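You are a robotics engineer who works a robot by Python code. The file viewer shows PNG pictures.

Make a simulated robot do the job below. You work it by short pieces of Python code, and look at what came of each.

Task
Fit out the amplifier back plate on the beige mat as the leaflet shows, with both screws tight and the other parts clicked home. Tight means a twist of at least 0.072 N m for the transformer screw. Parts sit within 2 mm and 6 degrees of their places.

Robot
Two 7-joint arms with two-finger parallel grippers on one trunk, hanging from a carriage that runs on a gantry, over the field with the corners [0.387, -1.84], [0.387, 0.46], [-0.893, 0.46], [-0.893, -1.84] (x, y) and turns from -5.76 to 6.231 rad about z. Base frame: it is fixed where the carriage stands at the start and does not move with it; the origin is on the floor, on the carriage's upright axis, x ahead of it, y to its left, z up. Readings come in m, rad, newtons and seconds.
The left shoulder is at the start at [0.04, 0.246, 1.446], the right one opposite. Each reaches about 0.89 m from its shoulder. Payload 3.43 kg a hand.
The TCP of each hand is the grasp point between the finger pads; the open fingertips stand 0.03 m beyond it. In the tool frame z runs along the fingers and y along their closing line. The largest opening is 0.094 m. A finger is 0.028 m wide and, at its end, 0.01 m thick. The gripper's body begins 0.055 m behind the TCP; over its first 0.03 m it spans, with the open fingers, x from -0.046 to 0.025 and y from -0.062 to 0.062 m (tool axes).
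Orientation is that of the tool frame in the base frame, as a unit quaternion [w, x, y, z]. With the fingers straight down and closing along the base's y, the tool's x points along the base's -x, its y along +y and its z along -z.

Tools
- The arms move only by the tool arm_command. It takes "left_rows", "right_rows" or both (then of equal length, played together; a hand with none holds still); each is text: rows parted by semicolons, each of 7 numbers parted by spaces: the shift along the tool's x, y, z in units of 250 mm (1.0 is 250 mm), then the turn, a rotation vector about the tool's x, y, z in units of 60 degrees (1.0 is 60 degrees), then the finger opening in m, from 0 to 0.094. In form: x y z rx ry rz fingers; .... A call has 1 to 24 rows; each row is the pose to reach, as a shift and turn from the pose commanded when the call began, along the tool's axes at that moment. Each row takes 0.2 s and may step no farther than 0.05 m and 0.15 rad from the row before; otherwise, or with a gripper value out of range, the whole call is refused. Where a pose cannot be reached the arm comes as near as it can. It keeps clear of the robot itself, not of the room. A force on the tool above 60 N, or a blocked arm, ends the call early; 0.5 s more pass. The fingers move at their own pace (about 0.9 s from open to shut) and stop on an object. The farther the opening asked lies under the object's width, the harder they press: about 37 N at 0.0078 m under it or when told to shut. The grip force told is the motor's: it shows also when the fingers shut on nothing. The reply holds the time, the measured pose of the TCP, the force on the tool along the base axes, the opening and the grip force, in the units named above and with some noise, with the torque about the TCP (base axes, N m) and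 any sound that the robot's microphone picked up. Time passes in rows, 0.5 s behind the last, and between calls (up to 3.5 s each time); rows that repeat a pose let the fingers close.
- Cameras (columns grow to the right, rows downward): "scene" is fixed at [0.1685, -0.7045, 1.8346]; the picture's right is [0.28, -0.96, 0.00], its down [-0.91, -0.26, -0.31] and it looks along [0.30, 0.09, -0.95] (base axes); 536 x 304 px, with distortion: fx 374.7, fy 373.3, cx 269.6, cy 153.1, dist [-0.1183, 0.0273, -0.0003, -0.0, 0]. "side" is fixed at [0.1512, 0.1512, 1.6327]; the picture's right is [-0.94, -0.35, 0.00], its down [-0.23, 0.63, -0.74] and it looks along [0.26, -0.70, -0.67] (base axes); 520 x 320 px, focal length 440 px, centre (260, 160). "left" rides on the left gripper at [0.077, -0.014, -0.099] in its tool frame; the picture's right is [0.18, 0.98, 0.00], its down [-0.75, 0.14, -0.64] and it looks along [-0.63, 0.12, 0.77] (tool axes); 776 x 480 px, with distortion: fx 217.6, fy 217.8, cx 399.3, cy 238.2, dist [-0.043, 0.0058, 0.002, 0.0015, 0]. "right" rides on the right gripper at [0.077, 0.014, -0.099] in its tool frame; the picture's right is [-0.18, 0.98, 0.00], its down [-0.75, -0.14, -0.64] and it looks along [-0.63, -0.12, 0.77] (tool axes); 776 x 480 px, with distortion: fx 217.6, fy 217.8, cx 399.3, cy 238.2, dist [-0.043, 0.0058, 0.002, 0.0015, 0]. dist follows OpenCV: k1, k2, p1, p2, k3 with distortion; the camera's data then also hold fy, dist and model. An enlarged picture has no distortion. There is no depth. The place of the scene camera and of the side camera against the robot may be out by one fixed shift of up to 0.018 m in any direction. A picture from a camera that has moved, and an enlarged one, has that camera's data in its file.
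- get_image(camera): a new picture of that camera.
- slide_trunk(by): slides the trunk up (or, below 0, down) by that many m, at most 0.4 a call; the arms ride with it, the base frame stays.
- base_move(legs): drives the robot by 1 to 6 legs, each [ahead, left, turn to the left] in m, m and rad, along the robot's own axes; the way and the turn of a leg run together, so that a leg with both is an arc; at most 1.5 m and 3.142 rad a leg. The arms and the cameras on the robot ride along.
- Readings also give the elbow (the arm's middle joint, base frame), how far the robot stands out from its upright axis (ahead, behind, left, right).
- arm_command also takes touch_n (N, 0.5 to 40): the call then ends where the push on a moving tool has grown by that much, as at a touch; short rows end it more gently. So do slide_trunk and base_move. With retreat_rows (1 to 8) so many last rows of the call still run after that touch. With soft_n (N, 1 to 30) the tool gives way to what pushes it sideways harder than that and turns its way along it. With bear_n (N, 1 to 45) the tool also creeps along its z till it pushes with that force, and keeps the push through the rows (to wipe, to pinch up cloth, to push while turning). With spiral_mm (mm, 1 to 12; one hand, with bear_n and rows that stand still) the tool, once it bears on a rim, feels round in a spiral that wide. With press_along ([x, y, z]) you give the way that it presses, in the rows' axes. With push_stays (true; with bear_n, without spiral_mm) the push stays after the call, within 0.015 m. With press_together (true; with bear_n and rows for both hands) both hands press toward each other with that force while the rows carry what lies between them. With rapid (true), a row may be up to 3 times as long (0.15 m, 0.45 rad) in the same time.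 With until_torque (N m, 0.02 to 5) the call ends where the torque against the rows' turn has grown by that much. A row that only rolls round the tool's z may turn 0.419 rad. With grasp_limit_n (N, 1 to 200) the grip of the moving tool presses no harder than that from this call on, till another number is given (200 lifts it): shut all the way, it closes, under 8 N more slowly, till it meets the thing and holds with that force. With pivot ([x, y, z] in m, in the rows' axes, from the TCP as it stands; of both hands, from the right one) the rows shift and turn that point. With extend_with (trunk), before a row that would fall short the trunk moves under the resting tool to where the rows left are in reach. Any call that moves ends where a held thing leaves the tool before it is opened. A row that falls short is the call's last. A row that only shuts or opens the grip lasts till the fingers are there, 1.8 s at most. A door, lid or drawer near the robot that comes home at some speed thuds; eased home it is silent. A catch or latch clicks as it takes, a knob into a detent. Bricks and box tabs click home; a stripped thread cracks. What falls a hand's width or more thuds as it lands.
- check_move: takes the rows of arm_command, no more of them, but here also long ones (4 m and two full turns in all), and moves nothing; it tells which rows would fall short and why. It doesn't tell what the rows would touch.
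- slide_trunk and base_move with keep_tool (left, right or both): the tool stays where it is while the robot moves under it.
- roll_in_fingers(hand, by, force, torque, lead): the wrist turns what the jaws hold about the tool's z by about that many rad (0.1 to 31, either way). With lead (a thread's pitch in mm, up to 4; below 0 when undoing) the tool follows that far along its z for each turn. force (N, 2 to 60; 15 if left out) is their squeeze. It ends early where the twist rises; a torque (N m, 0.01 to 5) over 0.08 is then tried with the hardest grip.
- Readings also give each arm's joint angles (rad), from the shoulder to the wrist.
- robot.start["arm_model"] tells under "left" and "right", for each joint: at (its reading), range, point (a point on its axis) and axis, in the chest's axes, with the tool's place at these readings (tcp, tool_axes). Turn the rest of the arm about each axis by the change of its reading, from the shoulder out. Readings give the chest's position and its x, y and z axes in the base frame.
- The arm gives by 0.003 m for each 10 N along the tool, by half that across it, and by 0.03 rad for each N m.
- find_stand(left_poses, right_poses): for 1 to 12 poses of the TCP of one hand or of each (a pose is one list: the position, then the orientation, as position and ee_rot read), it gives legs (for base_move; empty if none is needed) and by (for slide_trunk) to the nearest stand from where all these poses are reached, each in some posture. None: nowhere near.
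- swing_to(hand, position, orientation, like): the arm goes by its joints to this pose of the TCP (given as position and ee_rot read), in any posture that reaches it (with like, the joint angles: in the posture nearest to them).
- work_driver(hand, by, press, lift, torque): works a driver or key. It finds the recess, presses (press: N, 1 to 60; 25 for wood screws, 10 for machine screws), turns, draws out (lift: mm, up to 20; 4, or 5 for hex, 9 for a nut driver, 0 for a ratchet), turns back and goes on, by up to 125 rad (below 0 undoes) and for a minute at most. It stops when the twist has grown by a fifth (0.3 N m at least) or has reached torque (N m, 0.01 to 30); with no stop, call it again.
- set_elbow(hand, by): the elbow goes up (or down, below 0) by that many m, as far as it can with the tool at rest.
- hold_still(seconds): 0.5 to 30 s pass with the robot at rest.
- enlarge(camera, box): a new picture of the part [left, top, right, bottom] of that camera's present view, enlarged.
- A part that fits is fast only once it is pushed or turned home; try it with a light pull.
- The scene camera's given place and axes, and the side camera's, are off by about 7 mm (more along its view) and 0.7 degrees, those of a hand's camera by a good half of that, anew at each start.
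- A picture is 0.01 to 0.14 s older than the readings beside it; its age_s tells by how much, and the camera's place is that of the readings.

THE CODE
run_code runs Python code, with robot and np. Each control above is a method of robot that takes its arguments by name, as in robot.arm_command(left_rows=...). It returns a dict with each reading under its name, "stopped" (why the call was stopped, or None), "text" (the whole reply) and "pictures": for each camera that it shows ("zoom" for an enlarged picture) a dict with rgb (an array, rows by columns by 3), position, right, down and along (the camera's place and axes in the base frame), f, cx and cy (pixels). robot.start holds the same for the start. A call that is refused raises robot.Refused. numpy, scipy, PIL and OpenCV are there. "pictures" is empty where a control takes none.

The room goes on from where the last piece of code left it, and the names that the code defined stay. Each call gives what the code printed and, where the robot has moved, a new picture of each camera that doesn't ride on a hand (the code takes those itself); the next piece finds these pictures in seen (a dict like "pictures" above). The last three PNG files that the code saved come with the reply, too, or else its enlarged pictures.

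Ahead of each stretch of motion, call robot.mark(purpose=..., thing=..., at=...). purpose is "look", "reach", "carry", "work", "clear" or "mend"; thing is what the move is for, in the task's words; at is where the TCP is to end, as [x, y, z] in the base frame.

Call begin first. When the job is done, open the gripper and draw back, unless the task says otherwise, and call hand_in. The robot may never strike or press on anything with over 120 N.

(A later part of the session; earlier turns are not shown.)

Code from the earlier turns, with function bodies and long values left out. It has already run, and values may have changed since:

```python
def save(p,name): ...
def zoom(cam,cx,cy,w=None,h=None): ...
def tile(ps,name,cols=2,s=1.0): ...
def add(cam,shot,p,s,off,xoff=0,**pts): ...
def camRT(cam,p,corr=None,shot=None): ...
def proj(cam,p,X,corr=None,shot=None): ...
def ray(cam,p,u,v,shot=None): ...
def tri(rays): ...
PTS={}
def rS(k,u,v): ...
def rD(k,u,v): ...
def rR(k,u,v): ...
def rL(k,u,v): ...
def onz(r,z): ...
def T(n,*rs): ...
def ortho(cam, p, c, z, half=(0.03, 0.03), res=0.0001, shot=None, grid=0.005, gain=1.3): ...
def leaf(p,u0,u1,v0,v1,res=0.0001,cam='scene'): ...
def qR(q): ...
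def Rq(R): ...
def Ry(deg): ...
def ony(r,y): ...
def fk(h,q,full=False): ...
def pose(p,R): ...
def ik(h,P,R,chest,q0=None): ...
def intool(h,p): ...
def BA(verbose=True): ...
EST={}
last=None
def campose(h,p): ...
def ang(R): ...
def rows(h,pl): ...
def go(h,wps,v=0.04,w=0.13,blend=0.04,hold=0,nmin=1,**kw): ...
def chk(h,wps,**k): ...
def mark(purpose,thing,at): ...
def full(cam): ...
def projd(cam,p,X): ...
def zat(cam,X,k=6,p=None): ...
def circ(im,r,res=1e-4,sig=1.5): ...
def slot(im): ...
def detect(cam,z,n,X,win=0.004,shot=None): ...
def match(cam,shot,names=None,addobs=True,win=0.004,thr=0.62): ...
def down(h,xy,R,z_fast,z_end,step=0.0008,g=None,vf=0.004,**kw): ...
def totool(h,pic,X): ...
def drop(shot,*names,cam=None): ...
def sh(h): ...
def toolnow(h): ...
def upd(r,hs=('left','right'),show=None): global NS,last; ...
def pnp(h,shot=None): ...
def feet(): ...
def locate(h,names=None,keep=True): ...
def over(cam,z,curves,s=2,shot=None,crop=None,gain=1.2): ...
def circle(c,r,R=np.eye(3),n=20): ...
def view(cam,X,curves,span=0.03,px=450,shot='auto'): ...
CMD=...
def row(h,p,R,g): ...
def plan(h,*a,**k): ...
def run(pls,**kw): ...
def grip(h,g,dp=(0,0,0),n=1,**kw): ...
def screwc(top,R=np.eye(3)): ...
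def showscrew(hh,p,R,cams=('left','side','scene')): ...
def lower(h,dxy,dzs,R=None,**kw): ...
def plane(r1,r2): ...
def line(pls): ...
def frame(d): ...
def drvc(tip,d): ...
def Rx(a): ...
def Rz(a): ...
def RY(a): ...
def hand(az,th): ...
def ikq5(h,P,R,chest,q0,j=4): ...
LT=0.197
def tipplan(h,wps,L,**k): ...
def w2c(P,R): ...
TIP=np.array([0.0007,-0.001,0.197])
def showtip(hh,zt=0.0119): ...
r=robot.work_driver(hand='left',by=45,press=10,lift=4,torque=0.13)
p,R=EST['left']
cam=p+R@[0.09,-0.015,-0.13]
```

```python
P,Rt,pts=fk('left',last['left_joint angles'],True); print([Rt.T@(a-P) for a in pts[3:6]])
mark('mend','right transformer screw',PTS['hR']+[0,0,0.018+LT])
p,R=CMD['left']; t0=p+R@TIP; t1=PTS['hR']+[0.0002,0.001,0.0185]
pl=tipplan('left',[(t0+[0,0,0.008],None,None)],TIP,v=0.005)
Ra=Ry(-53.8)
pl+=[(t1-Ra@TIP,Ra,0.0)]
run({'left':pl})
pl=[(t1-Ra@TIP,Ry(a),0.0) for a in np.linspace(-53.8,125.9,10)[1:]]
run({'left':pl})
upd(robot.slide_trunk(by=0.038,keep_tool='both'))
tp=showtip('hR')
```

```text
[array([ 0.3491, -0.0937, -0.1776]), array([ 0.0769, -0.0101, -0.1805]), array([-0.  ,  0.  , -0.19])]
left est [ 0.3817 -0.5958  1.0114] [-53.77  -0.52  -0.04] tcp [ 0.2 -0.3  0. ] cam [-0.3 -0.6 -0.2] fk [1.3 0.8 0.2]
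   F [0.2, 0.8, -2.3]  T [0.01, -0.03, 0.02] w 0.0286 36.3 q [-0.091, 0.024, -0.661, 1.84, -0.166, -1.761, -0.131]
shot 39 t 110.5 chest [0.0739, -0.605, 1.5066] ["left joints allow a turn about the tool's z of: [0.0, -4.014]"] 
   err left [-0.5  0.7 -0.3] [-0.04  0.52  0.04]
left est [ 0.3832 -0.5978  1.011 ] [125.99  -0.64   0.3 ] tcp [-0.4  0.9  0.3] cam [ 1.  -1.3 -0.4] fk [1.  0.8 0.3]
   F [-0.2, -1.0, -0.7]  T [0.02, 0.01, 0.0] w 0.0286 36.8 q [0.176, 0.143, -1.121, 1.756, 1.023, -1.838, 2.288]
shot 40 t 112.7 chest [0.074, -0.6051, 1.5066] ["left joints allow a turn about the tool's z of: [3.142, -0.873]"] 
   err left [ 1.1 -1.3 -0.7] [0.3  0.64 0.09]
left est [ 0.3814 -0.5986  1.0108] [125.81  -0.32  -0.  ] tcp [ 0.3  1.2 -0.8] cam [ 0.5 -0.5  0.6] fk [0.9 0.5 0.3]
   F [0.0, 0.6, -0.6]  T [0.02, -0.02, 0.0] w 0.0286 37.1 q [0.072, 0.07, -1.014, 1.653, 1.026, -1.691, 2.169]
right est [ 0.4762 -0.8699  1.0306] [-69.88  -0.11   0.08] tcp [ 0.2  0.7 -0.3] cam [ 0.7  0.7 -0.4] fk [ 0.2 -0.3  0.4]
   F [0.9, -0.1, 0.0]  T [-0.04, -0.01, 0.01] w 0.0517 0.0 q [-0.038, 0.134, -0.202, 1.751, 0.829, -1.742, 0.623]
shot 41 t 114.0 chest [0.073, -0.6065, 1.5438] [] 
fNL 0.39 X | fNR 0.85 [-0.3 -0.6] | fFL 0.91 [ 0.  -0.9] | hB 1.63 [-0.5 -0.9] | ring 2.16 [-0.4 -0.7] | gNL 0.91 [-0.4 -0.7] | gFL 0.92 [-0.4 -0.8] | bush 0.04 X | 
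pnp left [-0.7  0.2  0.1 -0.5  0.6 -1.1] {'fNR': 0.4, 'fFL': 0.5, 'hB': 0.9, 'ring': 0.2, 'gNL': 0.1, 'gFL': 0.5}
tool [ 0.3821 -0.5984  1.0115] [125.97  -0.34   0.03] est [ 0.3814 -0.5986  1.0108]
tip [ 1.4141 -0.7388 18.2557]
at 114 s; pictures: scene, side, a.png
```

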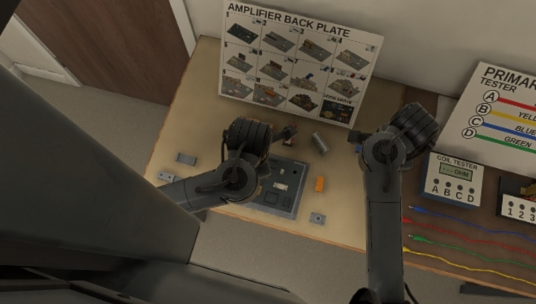

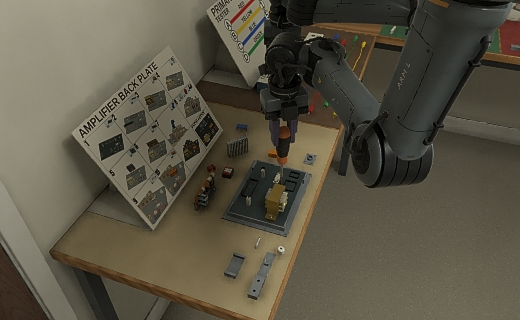

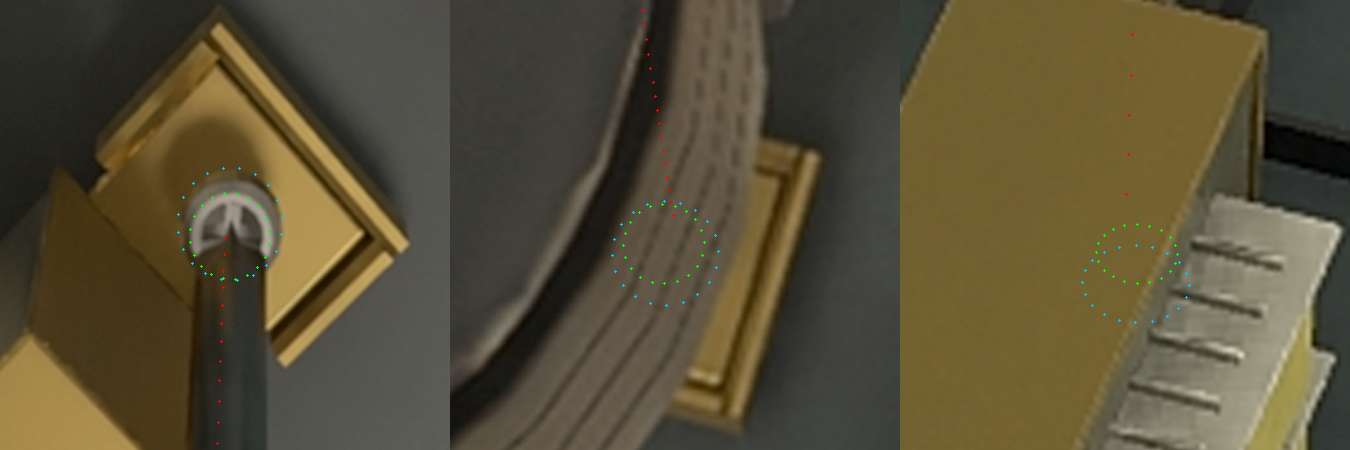

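```python
TIP=np.array([0.0021,-0.0003,0.197])
lower('left',(-0.0018,0.0013),[0.0003,0.0006,0.001,0.001],touch_n=3)
tp=showtip('hR')
```

```text
left est [ 0.3801 -0.5982  1.0102] [125.8   -0.38  -0.04] tcp [1.9 0.3 0.4] cam [-0.  -0.6  1. ] fk [ 0.2  1.  -0.4]
   F [-0.2, -0.2, -0.7]  T [0.0, -0.03, 0.0] w 0.0286 36.9 q [0.068, 0.073, -1.016, 1.655, 1.028, -1.689, 2.169]
shot 42 t 115.0 chest [0.073, -0.6065, 1.5438] ["left joints allow a turn about the tool's z of: [5.585, -1.047]"] 
   err left [-0.3 -3.  -0.5] [-0.04  0.38 -0.1 ]
fNL 0.37 X | fNR 0.87 [-1.5 -2.1] | fFL 0.91 [-1.  -2.3] | hB 1.68 [-1.4 -2.2] | ring 2.19 [-1.5 -2.4] | gNL 0.91 [-1.6 -2.3] | gFL 0.92 [-1.5 -2.3] | bush 0.02 X | 
pnp left [-1.8  0.1  0.5 -0.6 -0.8 -2.2] {'fNR': 0.4, 'fFL': 0.4, 'hB': 0.6, 'ring': 0.7, 'gNL': 0.2, 'gFL': 0.1}
tool [ 0.381  -0.5972  1.011 ] [125.94  -0.38  -0.07] est [ 0.3801 -0.5982  1.0102]
tip [ 0.4376 -1.4007 17.7655]
at 115 s; pictures: scene, side, a.png
```

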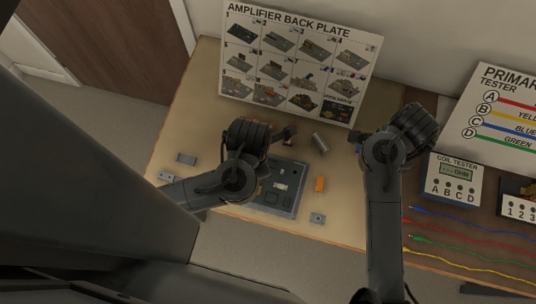

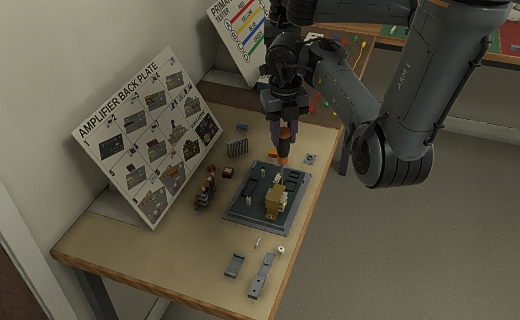

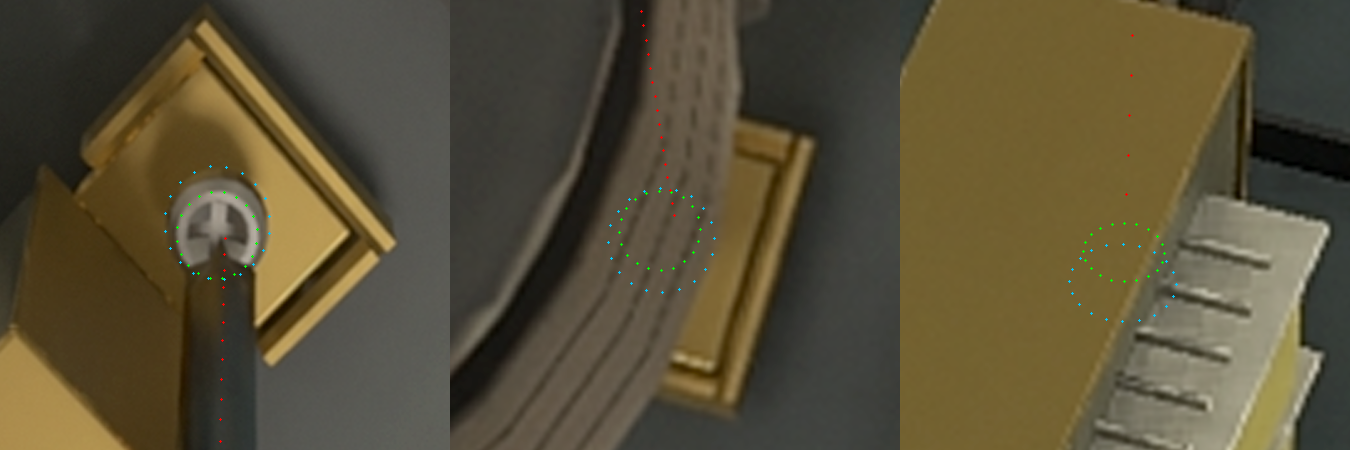

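```python
mark('work','right transformer screw',PTS['hR']+[0,0,0.007+LT])
r=robot.work_driver(hand='left',by=45,press=10,lift=4,torque=0.13)
upd(r,show=['left']); CMD['left']=EST['left']
tp=showtip('hR',0.0088)
```

```text
left est [ 0.378  -0.5984  0.9971] [-45.1    1.58  -1.82] tcp [0.6 1.  0.6] cam [0.4 0.4 0.3] fk [ 0.3  0.5 -0.2]
   F [-0.4, -1.3, 0.4]  T [-0.12, 0.1, -0.03] w 0.0286 37.1 q [-0.096, 0.061, -0.651, 1.724, -0.337, -1.571, 0.187]
shot 43 t 131.9 chest [0.073, -0.6065, 1.5436] ['turned: 2.077', 'stopped: the bit has left its recess'] 
fNL 0.92 [-0.2  0.2] | fNR 0.94 [-0.4  0.6] | fFL 0.85 [-0.3  0. ] | fFR 0.07 X | hB 0.35 X | ring 1.99 [-0.5  0.8] | gNL 0.95 [-0.5  0.7] | gFL 0.95 [-0.6  0.6] | 
pnp left [ 0.1  0.4 -0.2 -0.5  0.1 -1.3] {'fNL': 0.2, 'fNR': 0.2, 'fFL': 0.3, 'ring': 0.3, 'gNL': 0.1, 'gFL': 0.4}
tool [ 0.3787 -0.598   0.9978] [-44.96   1.63  -1.91] est [ 0.378  -0.5984  0.9971]
tip [ 1.8215 -5.7863  4.6798]
at 132 s; pictures: scene, side, a.png
```

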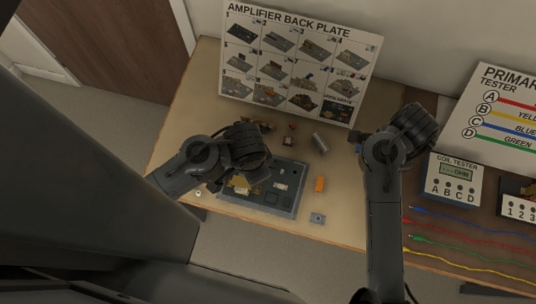

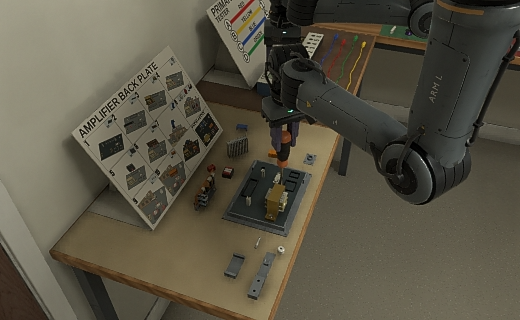

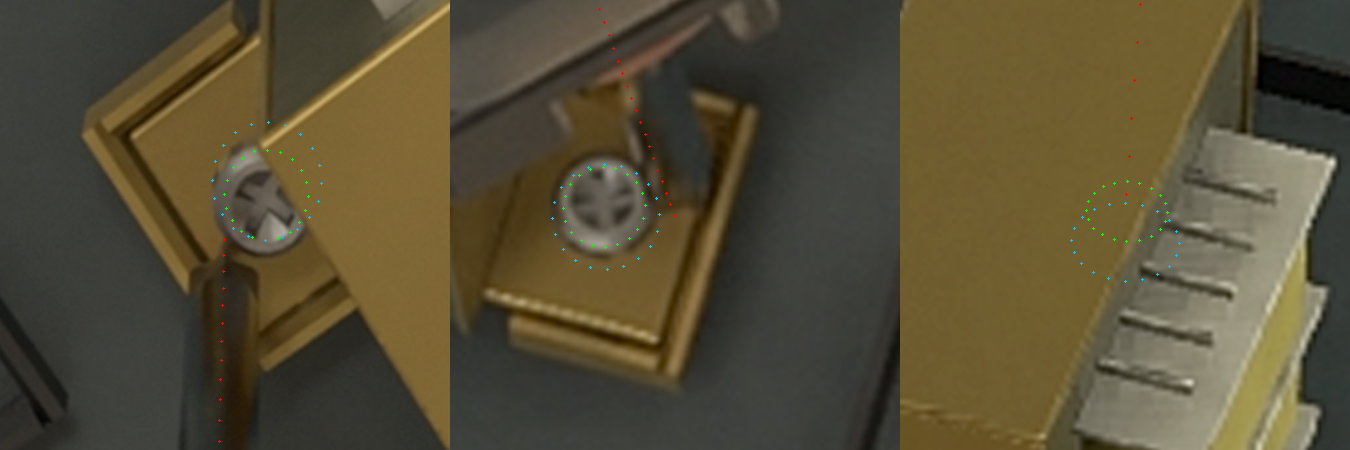

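```python
TIP=np.array([0.0011,-0.0003,0.1968])
X=PTS['hR']+[0,0,0.0116]
o1=ortho('scene',zat('scene',X),X,X[2],(.006,.006),0.00003,grid=0);o2=ortho('left',zat('left',X),X,X[2],(.006,.006),0.00003,grid=0,shot=sh('left'))
mark('mend','right transformer screw',PTS['hR']+[0,0,0.015+LT])
p,R=CMD['left']; t0=p+R@TIP; t1=PTS['hR']+[0.0,0.0,0.0165]
pl=[(p+[0,0,0.005],R,0.0),(p+[0,0,0.012],R,0.0),(t1+[0,0,0.001]-Ry(-45)@TIP,Ry(-45),0.0)]
pl+=[(t1+[0,0,0.001]-Ry(a)@TIP,Ry(a),0.0) for a in np.linspace(-45,120,9)[1:]]
try: run({'left':pl})
except robot.Refused as e:
    print('refused',e)
    run({'left':pl[:3]+[(pl[2][0],a[1],0.0) for a in pl[3:]]})
tp=showtip('hR',0.0116)
o3=ortho('left',zat('left',X),X,X[2],(.006,.006),0.00003,grid=0,shot=sh('left'))
tile([o1,o2,o3],'b.png',3)
```

```text
left est [ 0.3803 -0.597   1.0106] [120.19   0.11  -0.19] tcp [1.6 1.  0.1] cam [-0.2  0.4 -0.7] fk [0.  0.3 0.5]
   F [-0.3, -0.5, -1.3]  T [0.03, -0.02, -0.01] w 0.0286 36.6 q [0.051, 0.08, -0.998, 1.676, 0.965, -1.676, 2.117]
shot 44 t 134.6 chest [0.0729, -0.6065, 1.5438] ["left joints allow a turn about the tool's z of: [6.283, -1.222]"] 
   err left [ 0.4 -0.2  0.1] [-0.19 -0.11  0.19]
fNL 0.29 X | fNR 0.85 [0.3 0.4] | fFL 0.9 [-0.1 -0.5] | hB 1.67 [-0.4  0. ] | ring 2.17 [0.3 0.7] | gNL 0.9 [0.3 0.6] | gFL 0.92 [0.2 0.6] | bush 0.16 X | 
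pnp left [-0.4  0.9 -1.   0.4  1.3  0.2] {'fNR': 0.2, 'fFL': 0.3, 'hB': 1.0, 'ring': 0.4, 'gNL': 0.1, 'gFL': 0.1}
tool [ 0.3803 -0.5965  1.0112] [120.3    0.08  -0.19] est [ 0.3803 -0.597   1.0106]
tip [ 0.598  -0.392  18.2045]
at 135 s; pictures: scene, side, a.png, b.png
```

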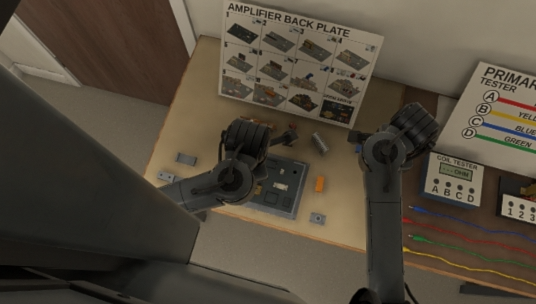

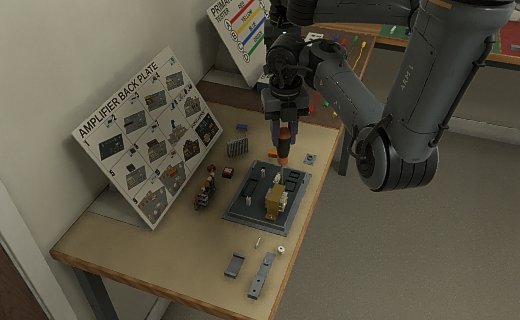

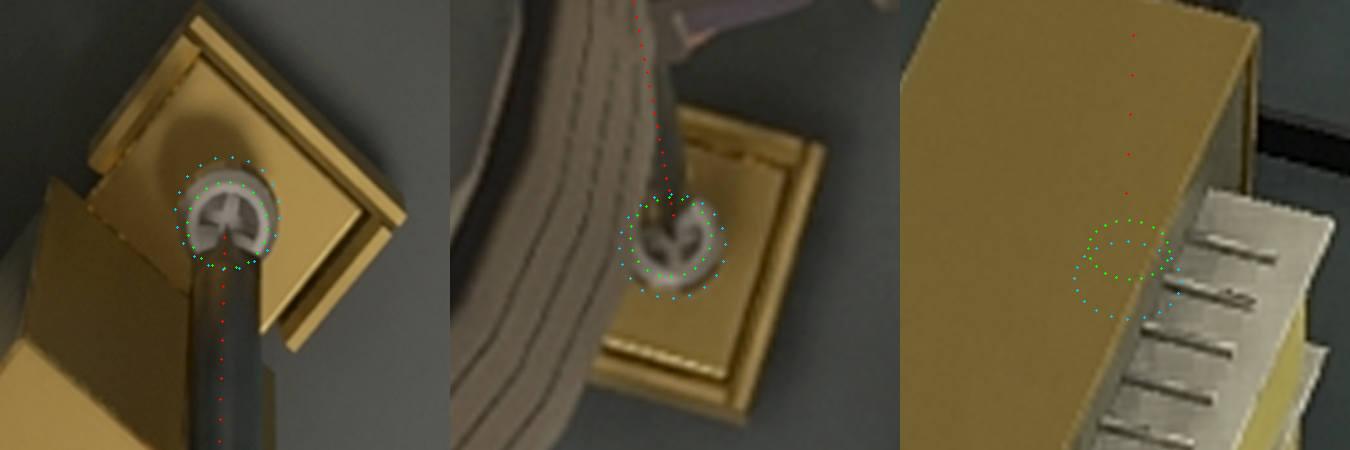

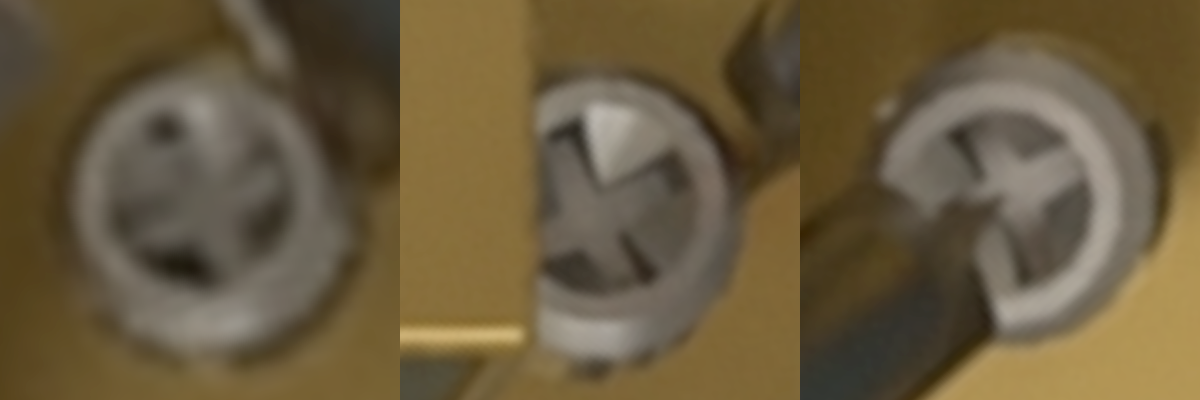

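```python
def dpose(c,z,a): return (np.array([c[0],c[1],z])-Ry(a)@TIP,Ry(a),0.0)
def yawnow(near):
    y=ang(EST['left'][1])[0]; return y+360*np.round((near-y)/360)
def drun(pl,**kw):
    r=robot.arm_command(left_rows=rollrows(pl),**kw); upd(r,show=['left']); return r
def rollrows(pl):
    # rows as pure rolls (unwrapped) from the commanded pose
    p0,R0=CMD['left']; out=[]
    for c,z,a in pl:
        p=dpose(c,z,a)[0]; d=R0.T@(p-p0)/0.25
        out.append('%.5f %.5f %.5f 0 0 %.5f 0'%(d[0],d[1],d[2],(YAW-a)/60))
    return '; '.join(out)
def tipnow(hh):
    p,R=EST['left']; t=p+R@TIP; print('   tip',np.round((t-PTS[hh])*1e3,1)); return t
YAW=120.; CX=PTS['hR']+[-0.0003,0.0002,0]; zp=PTS['hR'][2]
mark('work','right transformer screw',PTS['hR']+[0,0,0.007+LT])
pl=[(CX,zp+0.014,117),(CX,zp+0.011,115),(CX,zp+0.009,115),(CX,zp+0.0085,113),(CX,zp+0.0085,107)]+[(CX,zp+0.0085,a) for a in np.linspace(107,-130,15)[1:]]
print(robot.check_move(left_rows=rollrows(pl))['text'])
r=drun(pl,bear_n=10,until_torque=0.10); t=tipnow('hR')
tp=showtip('hR',0.011)
```

```text
every row is in reach
left est [ 0.3813 -0.5987  1.0006] [-130.09   -0.12    0.3 ] tcp [0.3 0.7 0.2] cam [ 0.4  0.2 -0.4] fk [0.1 0.3 0.3]
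   F [-1.3, 0.9, 11.6]  T [0.22, 0.2, 0.03] w 0.0286 36.9 q [-0.042, -0.049, -0.494, 1.623, -1.009, -1.651, -0.787]
shot 45 t 138.9 chest [0.0731, -0.6063, 1.5439] ["left joints allow a turn about the tool's z of: [2.618, -5.585]"] 
   tip [0.6 0.9 7.6]
fNL 0.79 [1.2 0.2] | fNR 0.32 X | fFR 0.92 [0.2 0.3] | hB 1.47 [0.1 0.3] | ring 0.1 X | gNL 0.36 X | gFL 0.58 X | bush 2.61 [ 1.4 -0.1] | 
pnp left [-0.2  0.9 -0.5 -0.2  0.5 -2.9] {'fNL': 0.4, 'fFR': 0.3, 'hB': 0.6, 'bush': 0.4}
tool [ 0.3814 -0.5988  1.0011] [-129.9    -0.26    0.36] est [ 0.3813 -0.5987  1.0006]
tip [0.2214 1.0514 8.0979]
at 139 s; pictures: scene, side, a.png
```

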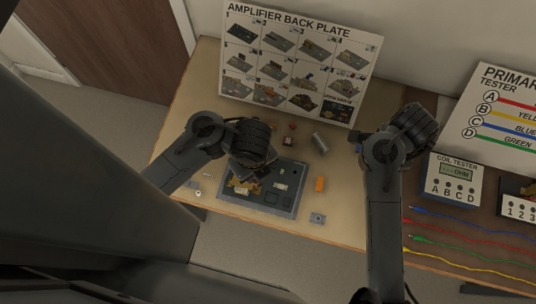

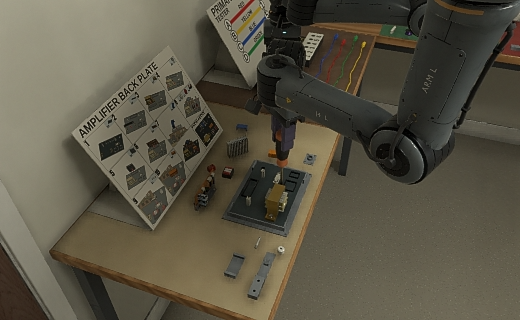

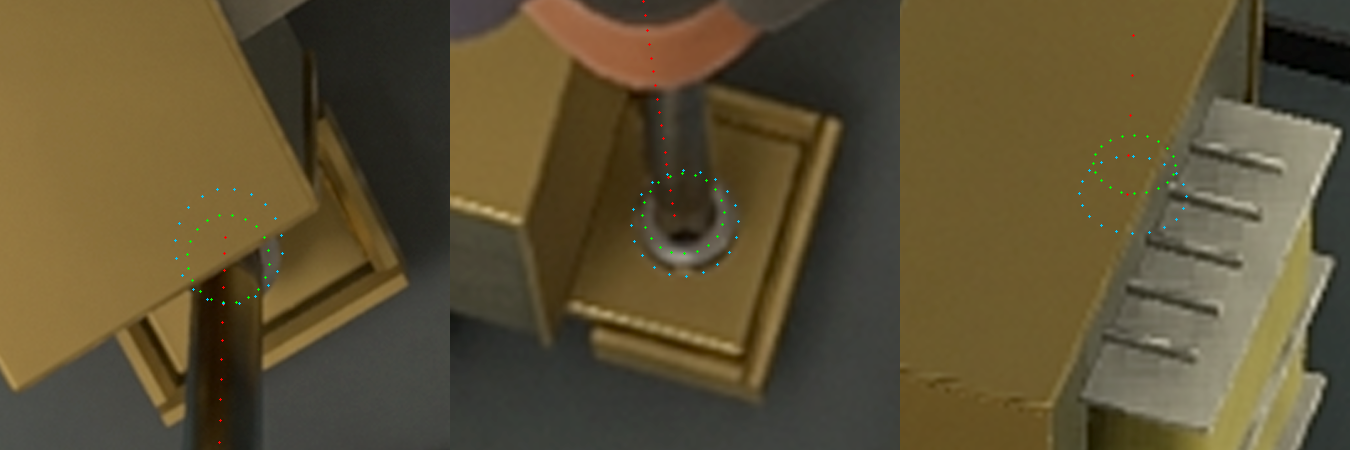

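```python
def setcmd(a,c,z):
    global YAW
    YAW=a; CMD['left']=dpose(c,z,a)[:2]
def backturn(hh,a0,a1,lift=0.0095):
    t=tipnow(hh); z=t[2]-0.0003*max(0,last['left_wrist_force'][2]+1); setcmd(a0,CX,z)
    n=int(np.ceil((a1-a0-8)/23))
    pl=[(CX,z+lift*0.6,a0+4),(CX,z+lift,a0+8)]+[(CX,z+lift,a) for a in np.linspace(a0+8,a1,n+1)[1:]]
    drun(pl); t=tipnow(hh); setcmd(a1,CX,t[2]); return t
def stroke(hh,zin,a1,step=20,tq=0.10):
    a0=YAW; z=CMD['left'][0][2]-TIP[2]; n=int(np.ceil((a0-10-a1)/step))
    pl=[(CX,(z+zin)/2,a0),(CX,zin+0.0005,a0),(CX,zin-0.001,a0-2),(CX,zin-0.001,a0-10)]+[(CX,zin-0.001,a) for a in np.linspace(a0-10,a1,n+1)[1:]]
    r=drun(pl,bear_n=10,until_torque=tq); return r,tipnow(hh)
zin=zp+0.008
for k in range(4):
    t=backturn('hR',-130,150)
    if np.linalg.norm((t-PTS['hR'])[:2])>0.0025: print('off');break
    r,t=stroke('hR',zin,-130)
    if r['stopped'] or t[2]>zin+0.0006: break
    zin-=0.0006
print(yawnow(0))
tp=showtip('hR',0.009)
```

```text
tip [0.6 0.9 7.6]
left est [ 0.3789 -0.5973  1.0063] [150.18   0.05  -0.14] tcp [ 0.5 -0.2  0.2] cam [-0.1  0.4  0.1] fk [-0.1  0.5 -0.1]
   F [-0.7, -0.6, -1.4]  T [-0.03, 0.01, -0.02] w 0.0286 37.1 q [0.091, 0.054, -1.052, 1.614, 1.222, -1.684, 2.435]
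shot 46 t 142.2 chest [0.0728, -0.6064, 1.5438] ["left joints allow a turn about the tool's z of: [6.283, -0.698]"] 
   tip [-0.6 -0.5 13.3]
left est [ 0.3819 -0.5975  1.0003] [-129.79   -0.19   -0.02] tcp [-0.1  1.   0.2] cam [-0.3  0.1 -0.2] fk [ 0.2 -0.1  0.1]
   F [0.1, 2.1, 7.8]  T [0.37, 0.04, -0.03] w 0.0286 37.2 q [-0.045, -0.049, -0.487, 1.625, -1.0, -1.644, -0.798]
shot 47 t 146.3 chest [0.073, -0.6062, 1.5438] ["left joints allow a turn about the tool's z of: [2.618, -5.585]"] 
   tip [1.  1.  7.3]
   tip [1.  1.  7.3]
left est [ 0.38   -0.5963  1.0051] [150.09   0.08  -0.28] tcp [-0.3  0.4  0.4] cam [ 0.9 -0.4  0.1] fk [-0.4  0.2 -0.3]
   F [-0.4, 0.6, -0.8]  T [0.01, -0.01, 0.03] w 0.0286 36.3 q [0.086, 0.047, -1.042, 1.607, 1.236, -1.676, 2.41]
shot 48 t 149.5 chest [0.0729, -0.6064, 1.5438] ["left joints allow a turn about the tool's z of: [6.283, -0.698]"] 
   tip [ 0.6 -0.  12. ]
left est [ 0.3813 -0.5971  0.9997] [-129.76   -0.06    0.02] tcp [0.  1.1 0.5] cam [-0.6  0.2 -0.4] fk [ 0.  -0.6 -0.1]
   F [-0.9, 0.6, 8.2]  T [0.23, 0.1, 0.01] w 0.0286 37.1 q [-0.045, -0.042, -0.496, 1.627, -0.988, -1.639, -0.799]
shot 49 t 153.6 chest [0.073, -0.6062, 1.5438] ["left joints allow a turn about the tool's z of: [2.618, -5.76]"] 
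   tip [0.8 1.5 6.7]
   tip [0.8 1.5 6.7]
left est [ 0.3795 -0.5963  1.0052] [149.92   0.06  -0.24] tcp [ 0.2  1.1 -0.2] cam [-0.5 -0.7  0. ] fk [-0.1 -0.3 -0.1]
   F [0.8, -0.1, -0.5]  T [-0.01, -0.03, 0.04] w 0.0286 37.1 q [0.089, 0.047, -1.047, 1.606, 1.243, -1.677, 2.405]
shot 50 t 156.8 chest [0.0728, -0.6064, 1.5438] ["left joints allow a turn about the tool's z of: [6.283, -0.698]"] 
   tip [ 0.   0.1 12.2]
left est [ 0.3818 -0.5983  0.9988] [-129.9    -0.1     0.34] tcp [-0.4 -0.9  0.3] cam [-1.1 -0.  -0.7] fk [0.5 0.1 0.2]
   F [0.0, 1.3, 10.6]  T [0.27, 0.14, 0.03] w 0.0286 36.8 q [-0.038, -0.04, -0.504, 1.62, -0.986, -1.641, -0.796]
shot 51 t 160.9 chest [0.0731, -0.6063, 1.5439] ["left joints allow a turn about the tool's z of: [2.618, -5.76]"] 
   tip [1.1 1.5 5.8]
   tip [1.1 1.5 5.8]
left est [ 0.3816 -0.5978  1.0046] [150.38  -0.21  -0.06] tcp [-0.9  0.9  0.9] cam [ 0.9 -1.2 -1.3] fk [-0.  -0.1  0.3]
   F [-0.1, -0.2, -0.4]  T [0.0, 0.04, -0.01] w 0.0286 37.0 q [0.098, 0.04, -1.047, 1.592, 1.251, -1.686, 2.402]
shot 52 t 164.2 chest [0.073, -0.6065, 1.5438] ["left joints allow a turn about the tool's z of: [6.283, -0.698]"] 
   tip [ 1.2 -0.7 11.6]
left est [ 0.3821 -0.5983  0.9976] [-129.69   -0.44    0.47] tcp [ 0.3 -0.2  0.4] cam [-0.3  0.2 -0.2] fk [ 0.1 -0.2 -0.1]
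   F [0.7, 1.4, 11.8]  T [0.39, 0.1, 0.0] w 0.0286 37.3 q [-0.037, -0.045, -0.501, 1.611, -0.979, -1.644, -0.801]
shot 53 t 168.3 chest [0.0731, -0.6063, 1.5439] ["left joints allow a turn about the tool's z of: [2.618, -5.76]"] 
   tip [0.4 1.9 4.5]
-129.69
fNL 0.79 [0.3 1.3] | fNR 0.31 X | fFR 0.92 [-0.3  2. ] | hB 1.43 [-0.2  1.8] | ring 0.14 X | gNL 0.36 X | gFL 0.51 X | bush 2.54 [0.4 1.1] | 
pnp left [ 0.4  1.2 -0.1 -1.   0.8 -0.2] {'fNL': 0.2, 'fFR': 0.4, 'hB': 0.4, 'bush': 0.2}
tool [ 0.3819 -0.5992  0.9983] [-129.57   -0.38    0.43] est [ 0.3821 -0.5983  0.9976]
tip [0.2518 0.8742 5.3172]
at 168 s; pictures: scene, side, a.png
```

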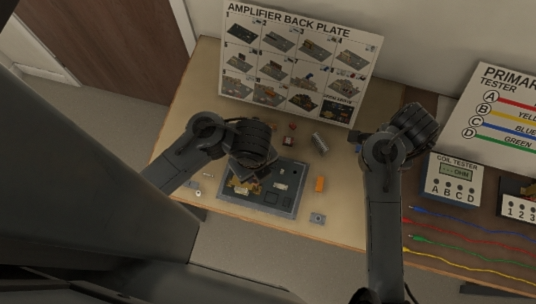

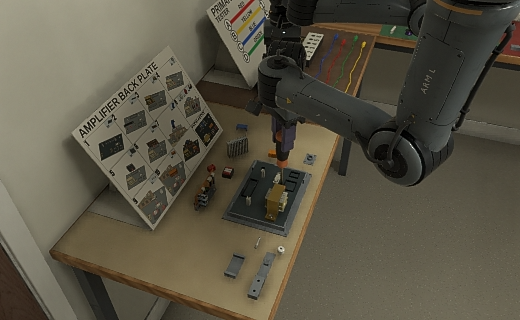

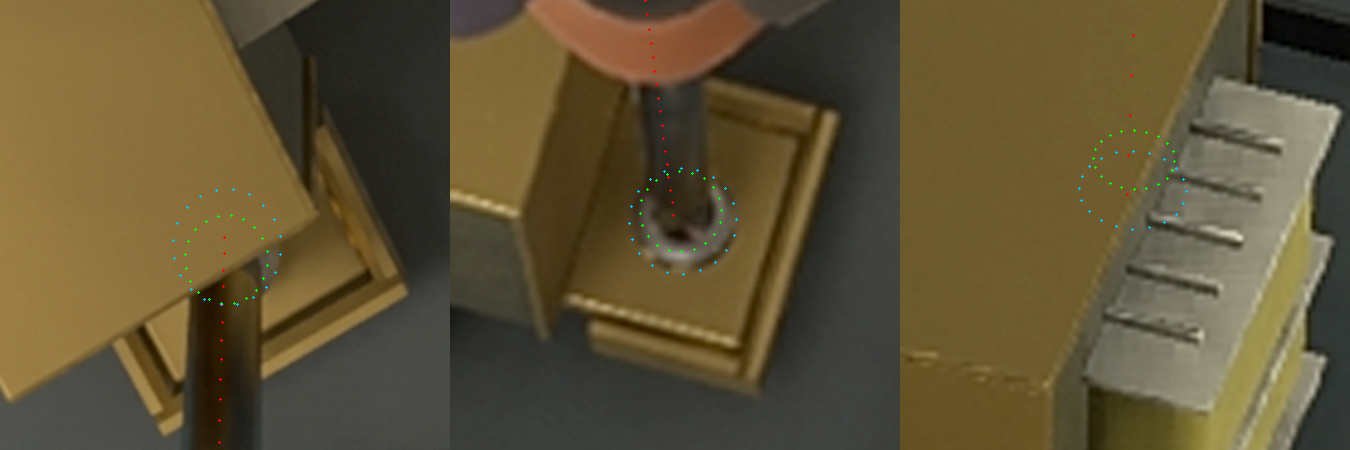

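```python
t=backturn('hR',-130,150)
tp=showtip('hR',0.0087)
r,t=stroke('hR',zp+0.005,-80,step=11,tq=0.10)
print(yawnow(40))
```

```text
tip [0.4 1.9 4.5]
left est [ 0.3805 -0.5969  1.0032] [150.02  -0.28  -0.44] tcp [-0.1  0.4 -0.2] cam [ 0.1 -1.1  0.8] fk [ 0.1  0.2 -0.3]
   F [-0.2, -1.0, -0.3]  T [0.01, -0.01, 0.0] w 0.0286 37.2 q [0.084, 0.033, -1.03, 1.59, 1.258, -1.672, 2.374]
shot 54 t 171.6 chest [0.073, -0.6065, 1.5438] ["left joints allow a turn about the tool's z of: [6.283, -0.698]"] 
   tip [-0.1 -1.2 10.1]
fNL 0.86 [-0.4 -0.5] | fNR 0.88 [-0.6 -0.9] | fFL 0.9 [-0.3 -0.8] | hB 1.63 [-0.5 -0.9] | ring 2.14 [-0.7 -1. ] | gNL 0.95 [-0.7 -1. ] | gFL 0.95 [-0.7 -1. ] | bush 2.3 [-0.4 -0.5] | 
pnp left [-0.6 -0.2  0.2  0.4 -0.3 -1.2] {'fNL': 0.4, 'fNR': 0.4, 'fFL': 0.2, 'hB': 0.7, 'ring': 0.1, 'gNL': 0.3, 'gFL': 0.2, 'bush': 0.2}
tool [ 0.3808 -0.5975  1.0036] [150.08  -0.3   -0.37] est [ 0.3805 -0.5969  1.0032]
tip [ 0.1584 -1.5186 10.5675]
left est [ 0.3815 -0.5971  0.9975] [105.45  -0.21  -0.7 ] tcp [ 0.8 -0.1  1. ] cam [ 1.1 -0.4 -0.5] fk [-0.8  0.1 -0.3]
   F [-1.3, -0.7, -0.1]  T [-0.01, -0.03, 0.0] w 0.0286 37.2 q [0.003, 0.044, -0.927, 1.642, 0.897, -1.621, 1.855]
shot 55 t 173.8 chest [0.073, -0.6065, 1.5436] ["left joints allow a turn about the tool's z of: [6.283, -1.571]", 'stopped in row 9 (left hand): the torque grew by the amount asked; the commanded pose is now the measured one'] 
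   tip [ 0.6 -2.9  4.5]
105.45
at 174 s; pictures: scene, side, a.png
```

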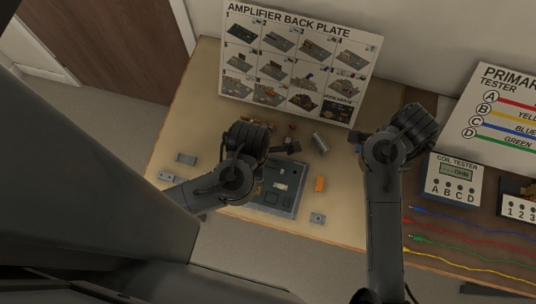

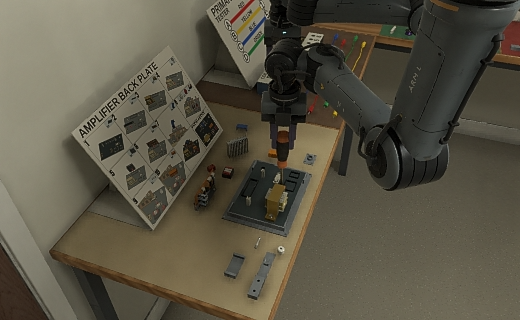

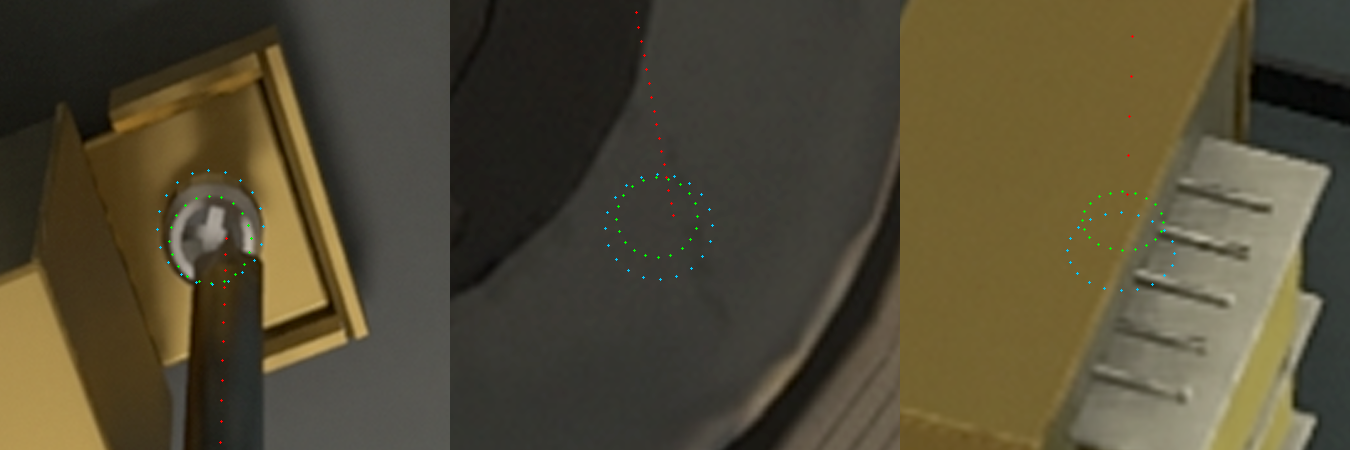

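```python
tp=showtip('hR',0.0085)
def snug(degs,tq,bear=12):
    rw=['0 0 0.008 0 0 0 0','0 0 0.012 0 0 0 0']+['0 0 0.012 0 0 %.4f 0'%(a/60) for a in degs]
    r=robot.arm_command(left_rows='; '.join(rw),bear_n=bear,until_torque=tq); upd(r,show=['left']); print('yaw',yawnow(40)); return r
r=snug([1.5,3,4.5,6,6,6],0.17);tipnow('hR')
```

```text
fNL 0.2 X | fNR 0.83 [1.3 0.4] | fFL 0.91 [ 0.6 -0.6] | hB 1.63 [0.5 0. ] | bush 0.05 X | 
pnp left [ 0.4  1.1 -0.9  0.   1.4  0.4] {'fNR': 0.6, 'fFL': 0.2, 'hB': 0.5}
tool [ 0.3819 -0.5975  0.9984] [105.6   -0.31  -0.71] est [ 0.3815 -0.5971  0.9975]
tip [ 0.6693 -3.3457  5.3958]
left est [ 0.3825 -0.5967  0.998 ] [99.82 -0.56 -0.71] tcp [0.4 0.  1.9] cam [-0.1 -0.3 -1.1] fk [-0.2  0.1 -0.6]
   F [-1.3, 0.4, 11.9] [-1.02, 1.09, 11.1] T [0.13, 0.17, 0.07] w 0.0286 37.2 q [-0.002, 0.042, -0.909, 1.644, 0.85, -1.625, 1.787]
shot 56 t 175.5 chest [0.0731, -0.6064, 1.5438] ["left joints allow a turn about the tool's z of: [6.283, -1.745]"] 
yaw 99.82
   tip [ 0.3 -2.6  5. ]
at 176 s; pictures: scene, side, a.png
```

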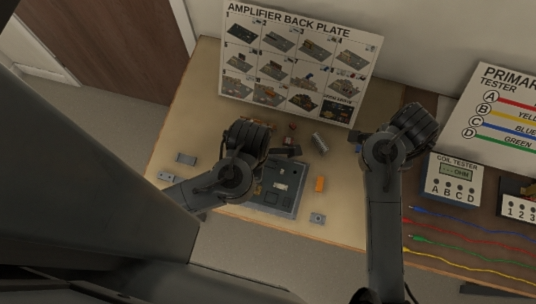

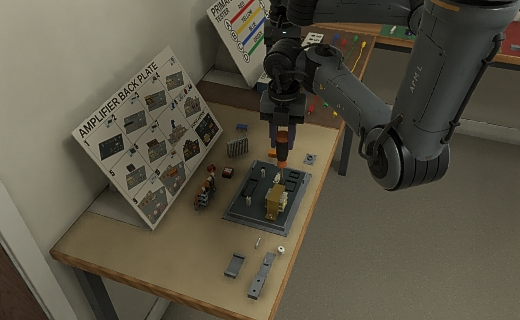

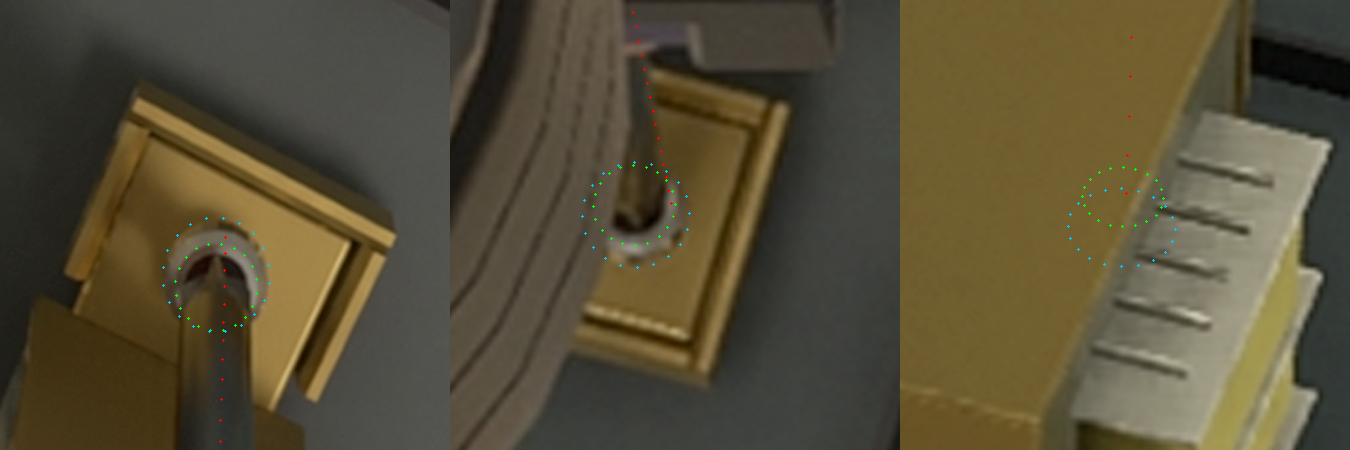

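```python
def snug(degs,tq,bear=12,dz=0.0):
    rw=['0 0 %.4f 0 0 %.4f 0'%(dz*4,a/60) for a in [0]+list(degs)]
    r=robot.arm_command(left_rows='; '.join(rw),bear_n=bear,until_torque=tq); upd(r,show=['left']); print('yaw',yawnow(40)); return r
r=snug([1.5,3,4.5,6,7.5,9],0.13,bear=14);tipnow('hR')
```

```text
left est [ 0.3822 -0.5985  0.9979] [94.68 -0.57 -0.45] tcp [0.3 0.7 0. ] cam [ 0.8  0.3 -0. ] fk [-0.6 -0.5 -0.2]
   F [-0.6, 0.9, 0.8]  T [0.02, 0.0, 0.0] w 0.0286 37.1 q [0.0, 0.045, -0.913, 1.646, 0.812, -1.628, 1.738]
shot 57 t 177.5 chest [0.073, -0.6065, 1.5436] ["left joints allow a turn about the tool's z of: [6.283, -1.745]", 'stopped in row 6 (left hand): the torque grew by the amount asked; the commanded pose is now the measured one'] 
yaw 94.68
   tip [-0.2 -3.6  4.9]
at 177 s; pictures: scene, side
```

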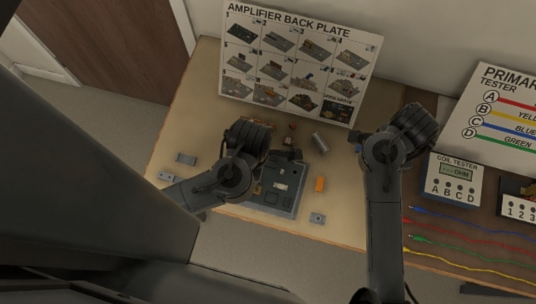

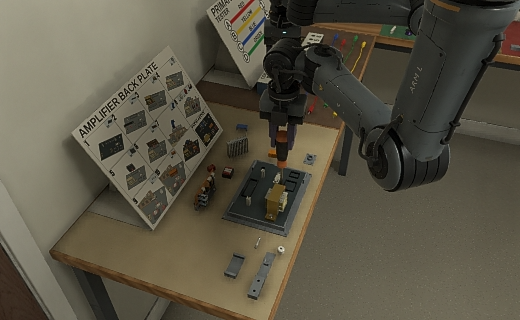

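```python
p,R=locate('left',keep=False)
Xr=PTS['hR']+[0,0,0.0053]; print('tip in tool',R.T@(Xr-p))
X=PTS['hL']+[0,0,0.0115]
o1=ortho('side',zat('side',X),X,X[2],(.006,.006),0.00003,grid=0);o2=ortho('scene',zat('scene',X),X,X[2],(.006,.006),0.00003,grid=0)
tile([o1,o2,view('side',X,[],0.015,400)],'a.png',3)
```

```text
fNL 0.25 X | fNR 0.84 [0.8 0.6] | fFL 0.93 [0.8 0.1] | hB 1.66 [0.2 0.1] | bush 0.04 X | 
pnp left [ 0.1  0.6 -0.5  1.1  2.4 -0.1] {'fNR': 0.6, 'fFL': 0.4, 'hB': 0.9}
tool [ 0.3826 -0.5983  0.9985] [94.88 -0.63 -0.5 ] est [ 0.3822 -0.5985  0.9979]
tip in tool [-0.0024 -0.0005  0.197 ]
at 177 s; pictures: a.png
```

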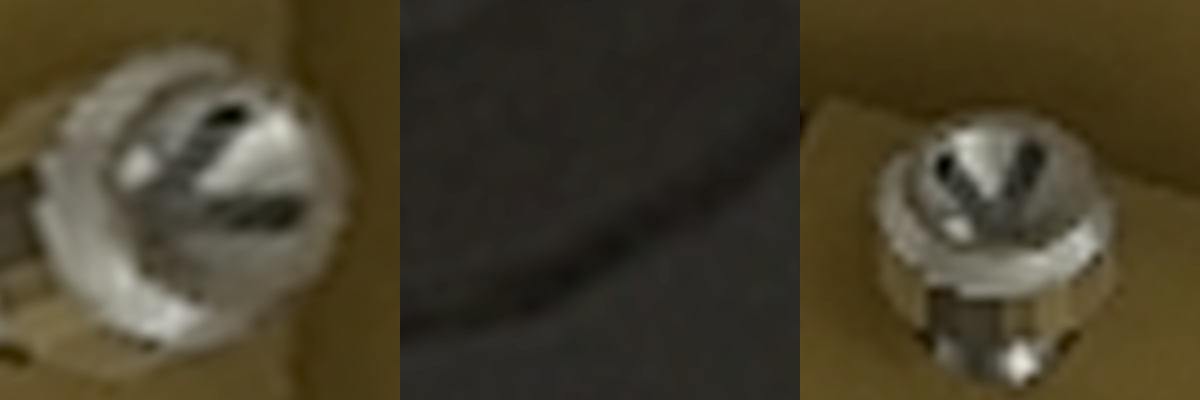

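```python
CMD['left']=((EST['left'][0]+p)/2,EST['left'][1]); TIP=np.array([-0.0024,-0.0005,0.1968])
p,R=CMD['left']; t0=p+R@TIP; t1=PTS['hL']+[0,0,0.018]
mark('carry','screwdriver',t1+[0,0,LT])
wp=[(t0+[0,0,0.012],None,None),(t0+[0,-0.004,0.066],Ry(110),None),(t1+[0,0.005,0.053],Ry(145),None),(t1+[0,0.001,0.008],Ry(164),None),(t1,None,None)]
pl=tipplan('left',wp,TIP,v=0.02,w=0.12,blend=0.01); run({'left':pl+[pl[-1]]})
tp=showtip('hL',0.0118)
X=PTS['hL']+[0,0,0.0118];Xr=PTS['hR']+[0,0,0.0085]
tile([ortho('left',zat('left',X),X,X[2],(.006,.006),0.00003,grid=0,shot=sh('left')),view('scene',Xr,screwc(Xr)[:2],0.03,400)],'b.png',3)
```

```text
left est [ 0.3818 -0.5225  1.0097] [163.85  -0.09  -0.11] tcp [-0.4 -0.2 -0. ] cam [ 0.   0.7 -1. ] fk [-0.1 -0.2  0.3]
   F [0.1, 0.3, -0.3]  T [0.0, -0.03, 0.0] w 0.0286 37.3 q [0.021, 0.187, -0.929, 1.756, 1.229, -1.71, 2.552]
shot 58 t 180.4 chest [0.073, -0.6065, 1.5442] ["left joints allow a turn about the tool's z of: [6.283, -0.524]"] 
   err left [-1.   0.3 -1.3] [-0.11  0.09 -0.15]
fNL 0.42 X | fNR 0.97 [0.7 1.8] | fFL 0.87 [0.2 0.4] | hB 1.58 [-0.1  1.2] | ring 2.12 [0.5 2. ] | gNL 0.96 [0.6 1.9] | gFL 0.95 [0.5 1.8] | bush 2.4 [1.2 0.3] | 
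pnp left [ 0.5  0.9 -1.2 -1.   1.1 -0.9] {'fNR': 0.4, 'fFL': 0.2, 'hB': 1.3, 'ring': 0.1, 'gNL': 0.3, 'gFL': 0.5, 'bush': 0.5}
tool [ 0.3817 -0.5225  1.0102] [163.98  -0.22  -0.11] est [ 0.3818 -0.5225  1.0097]
tip [-1.8519 -0.0926 17.2446]
at 180 s; pictures: scene, side, a.png, b.png
```

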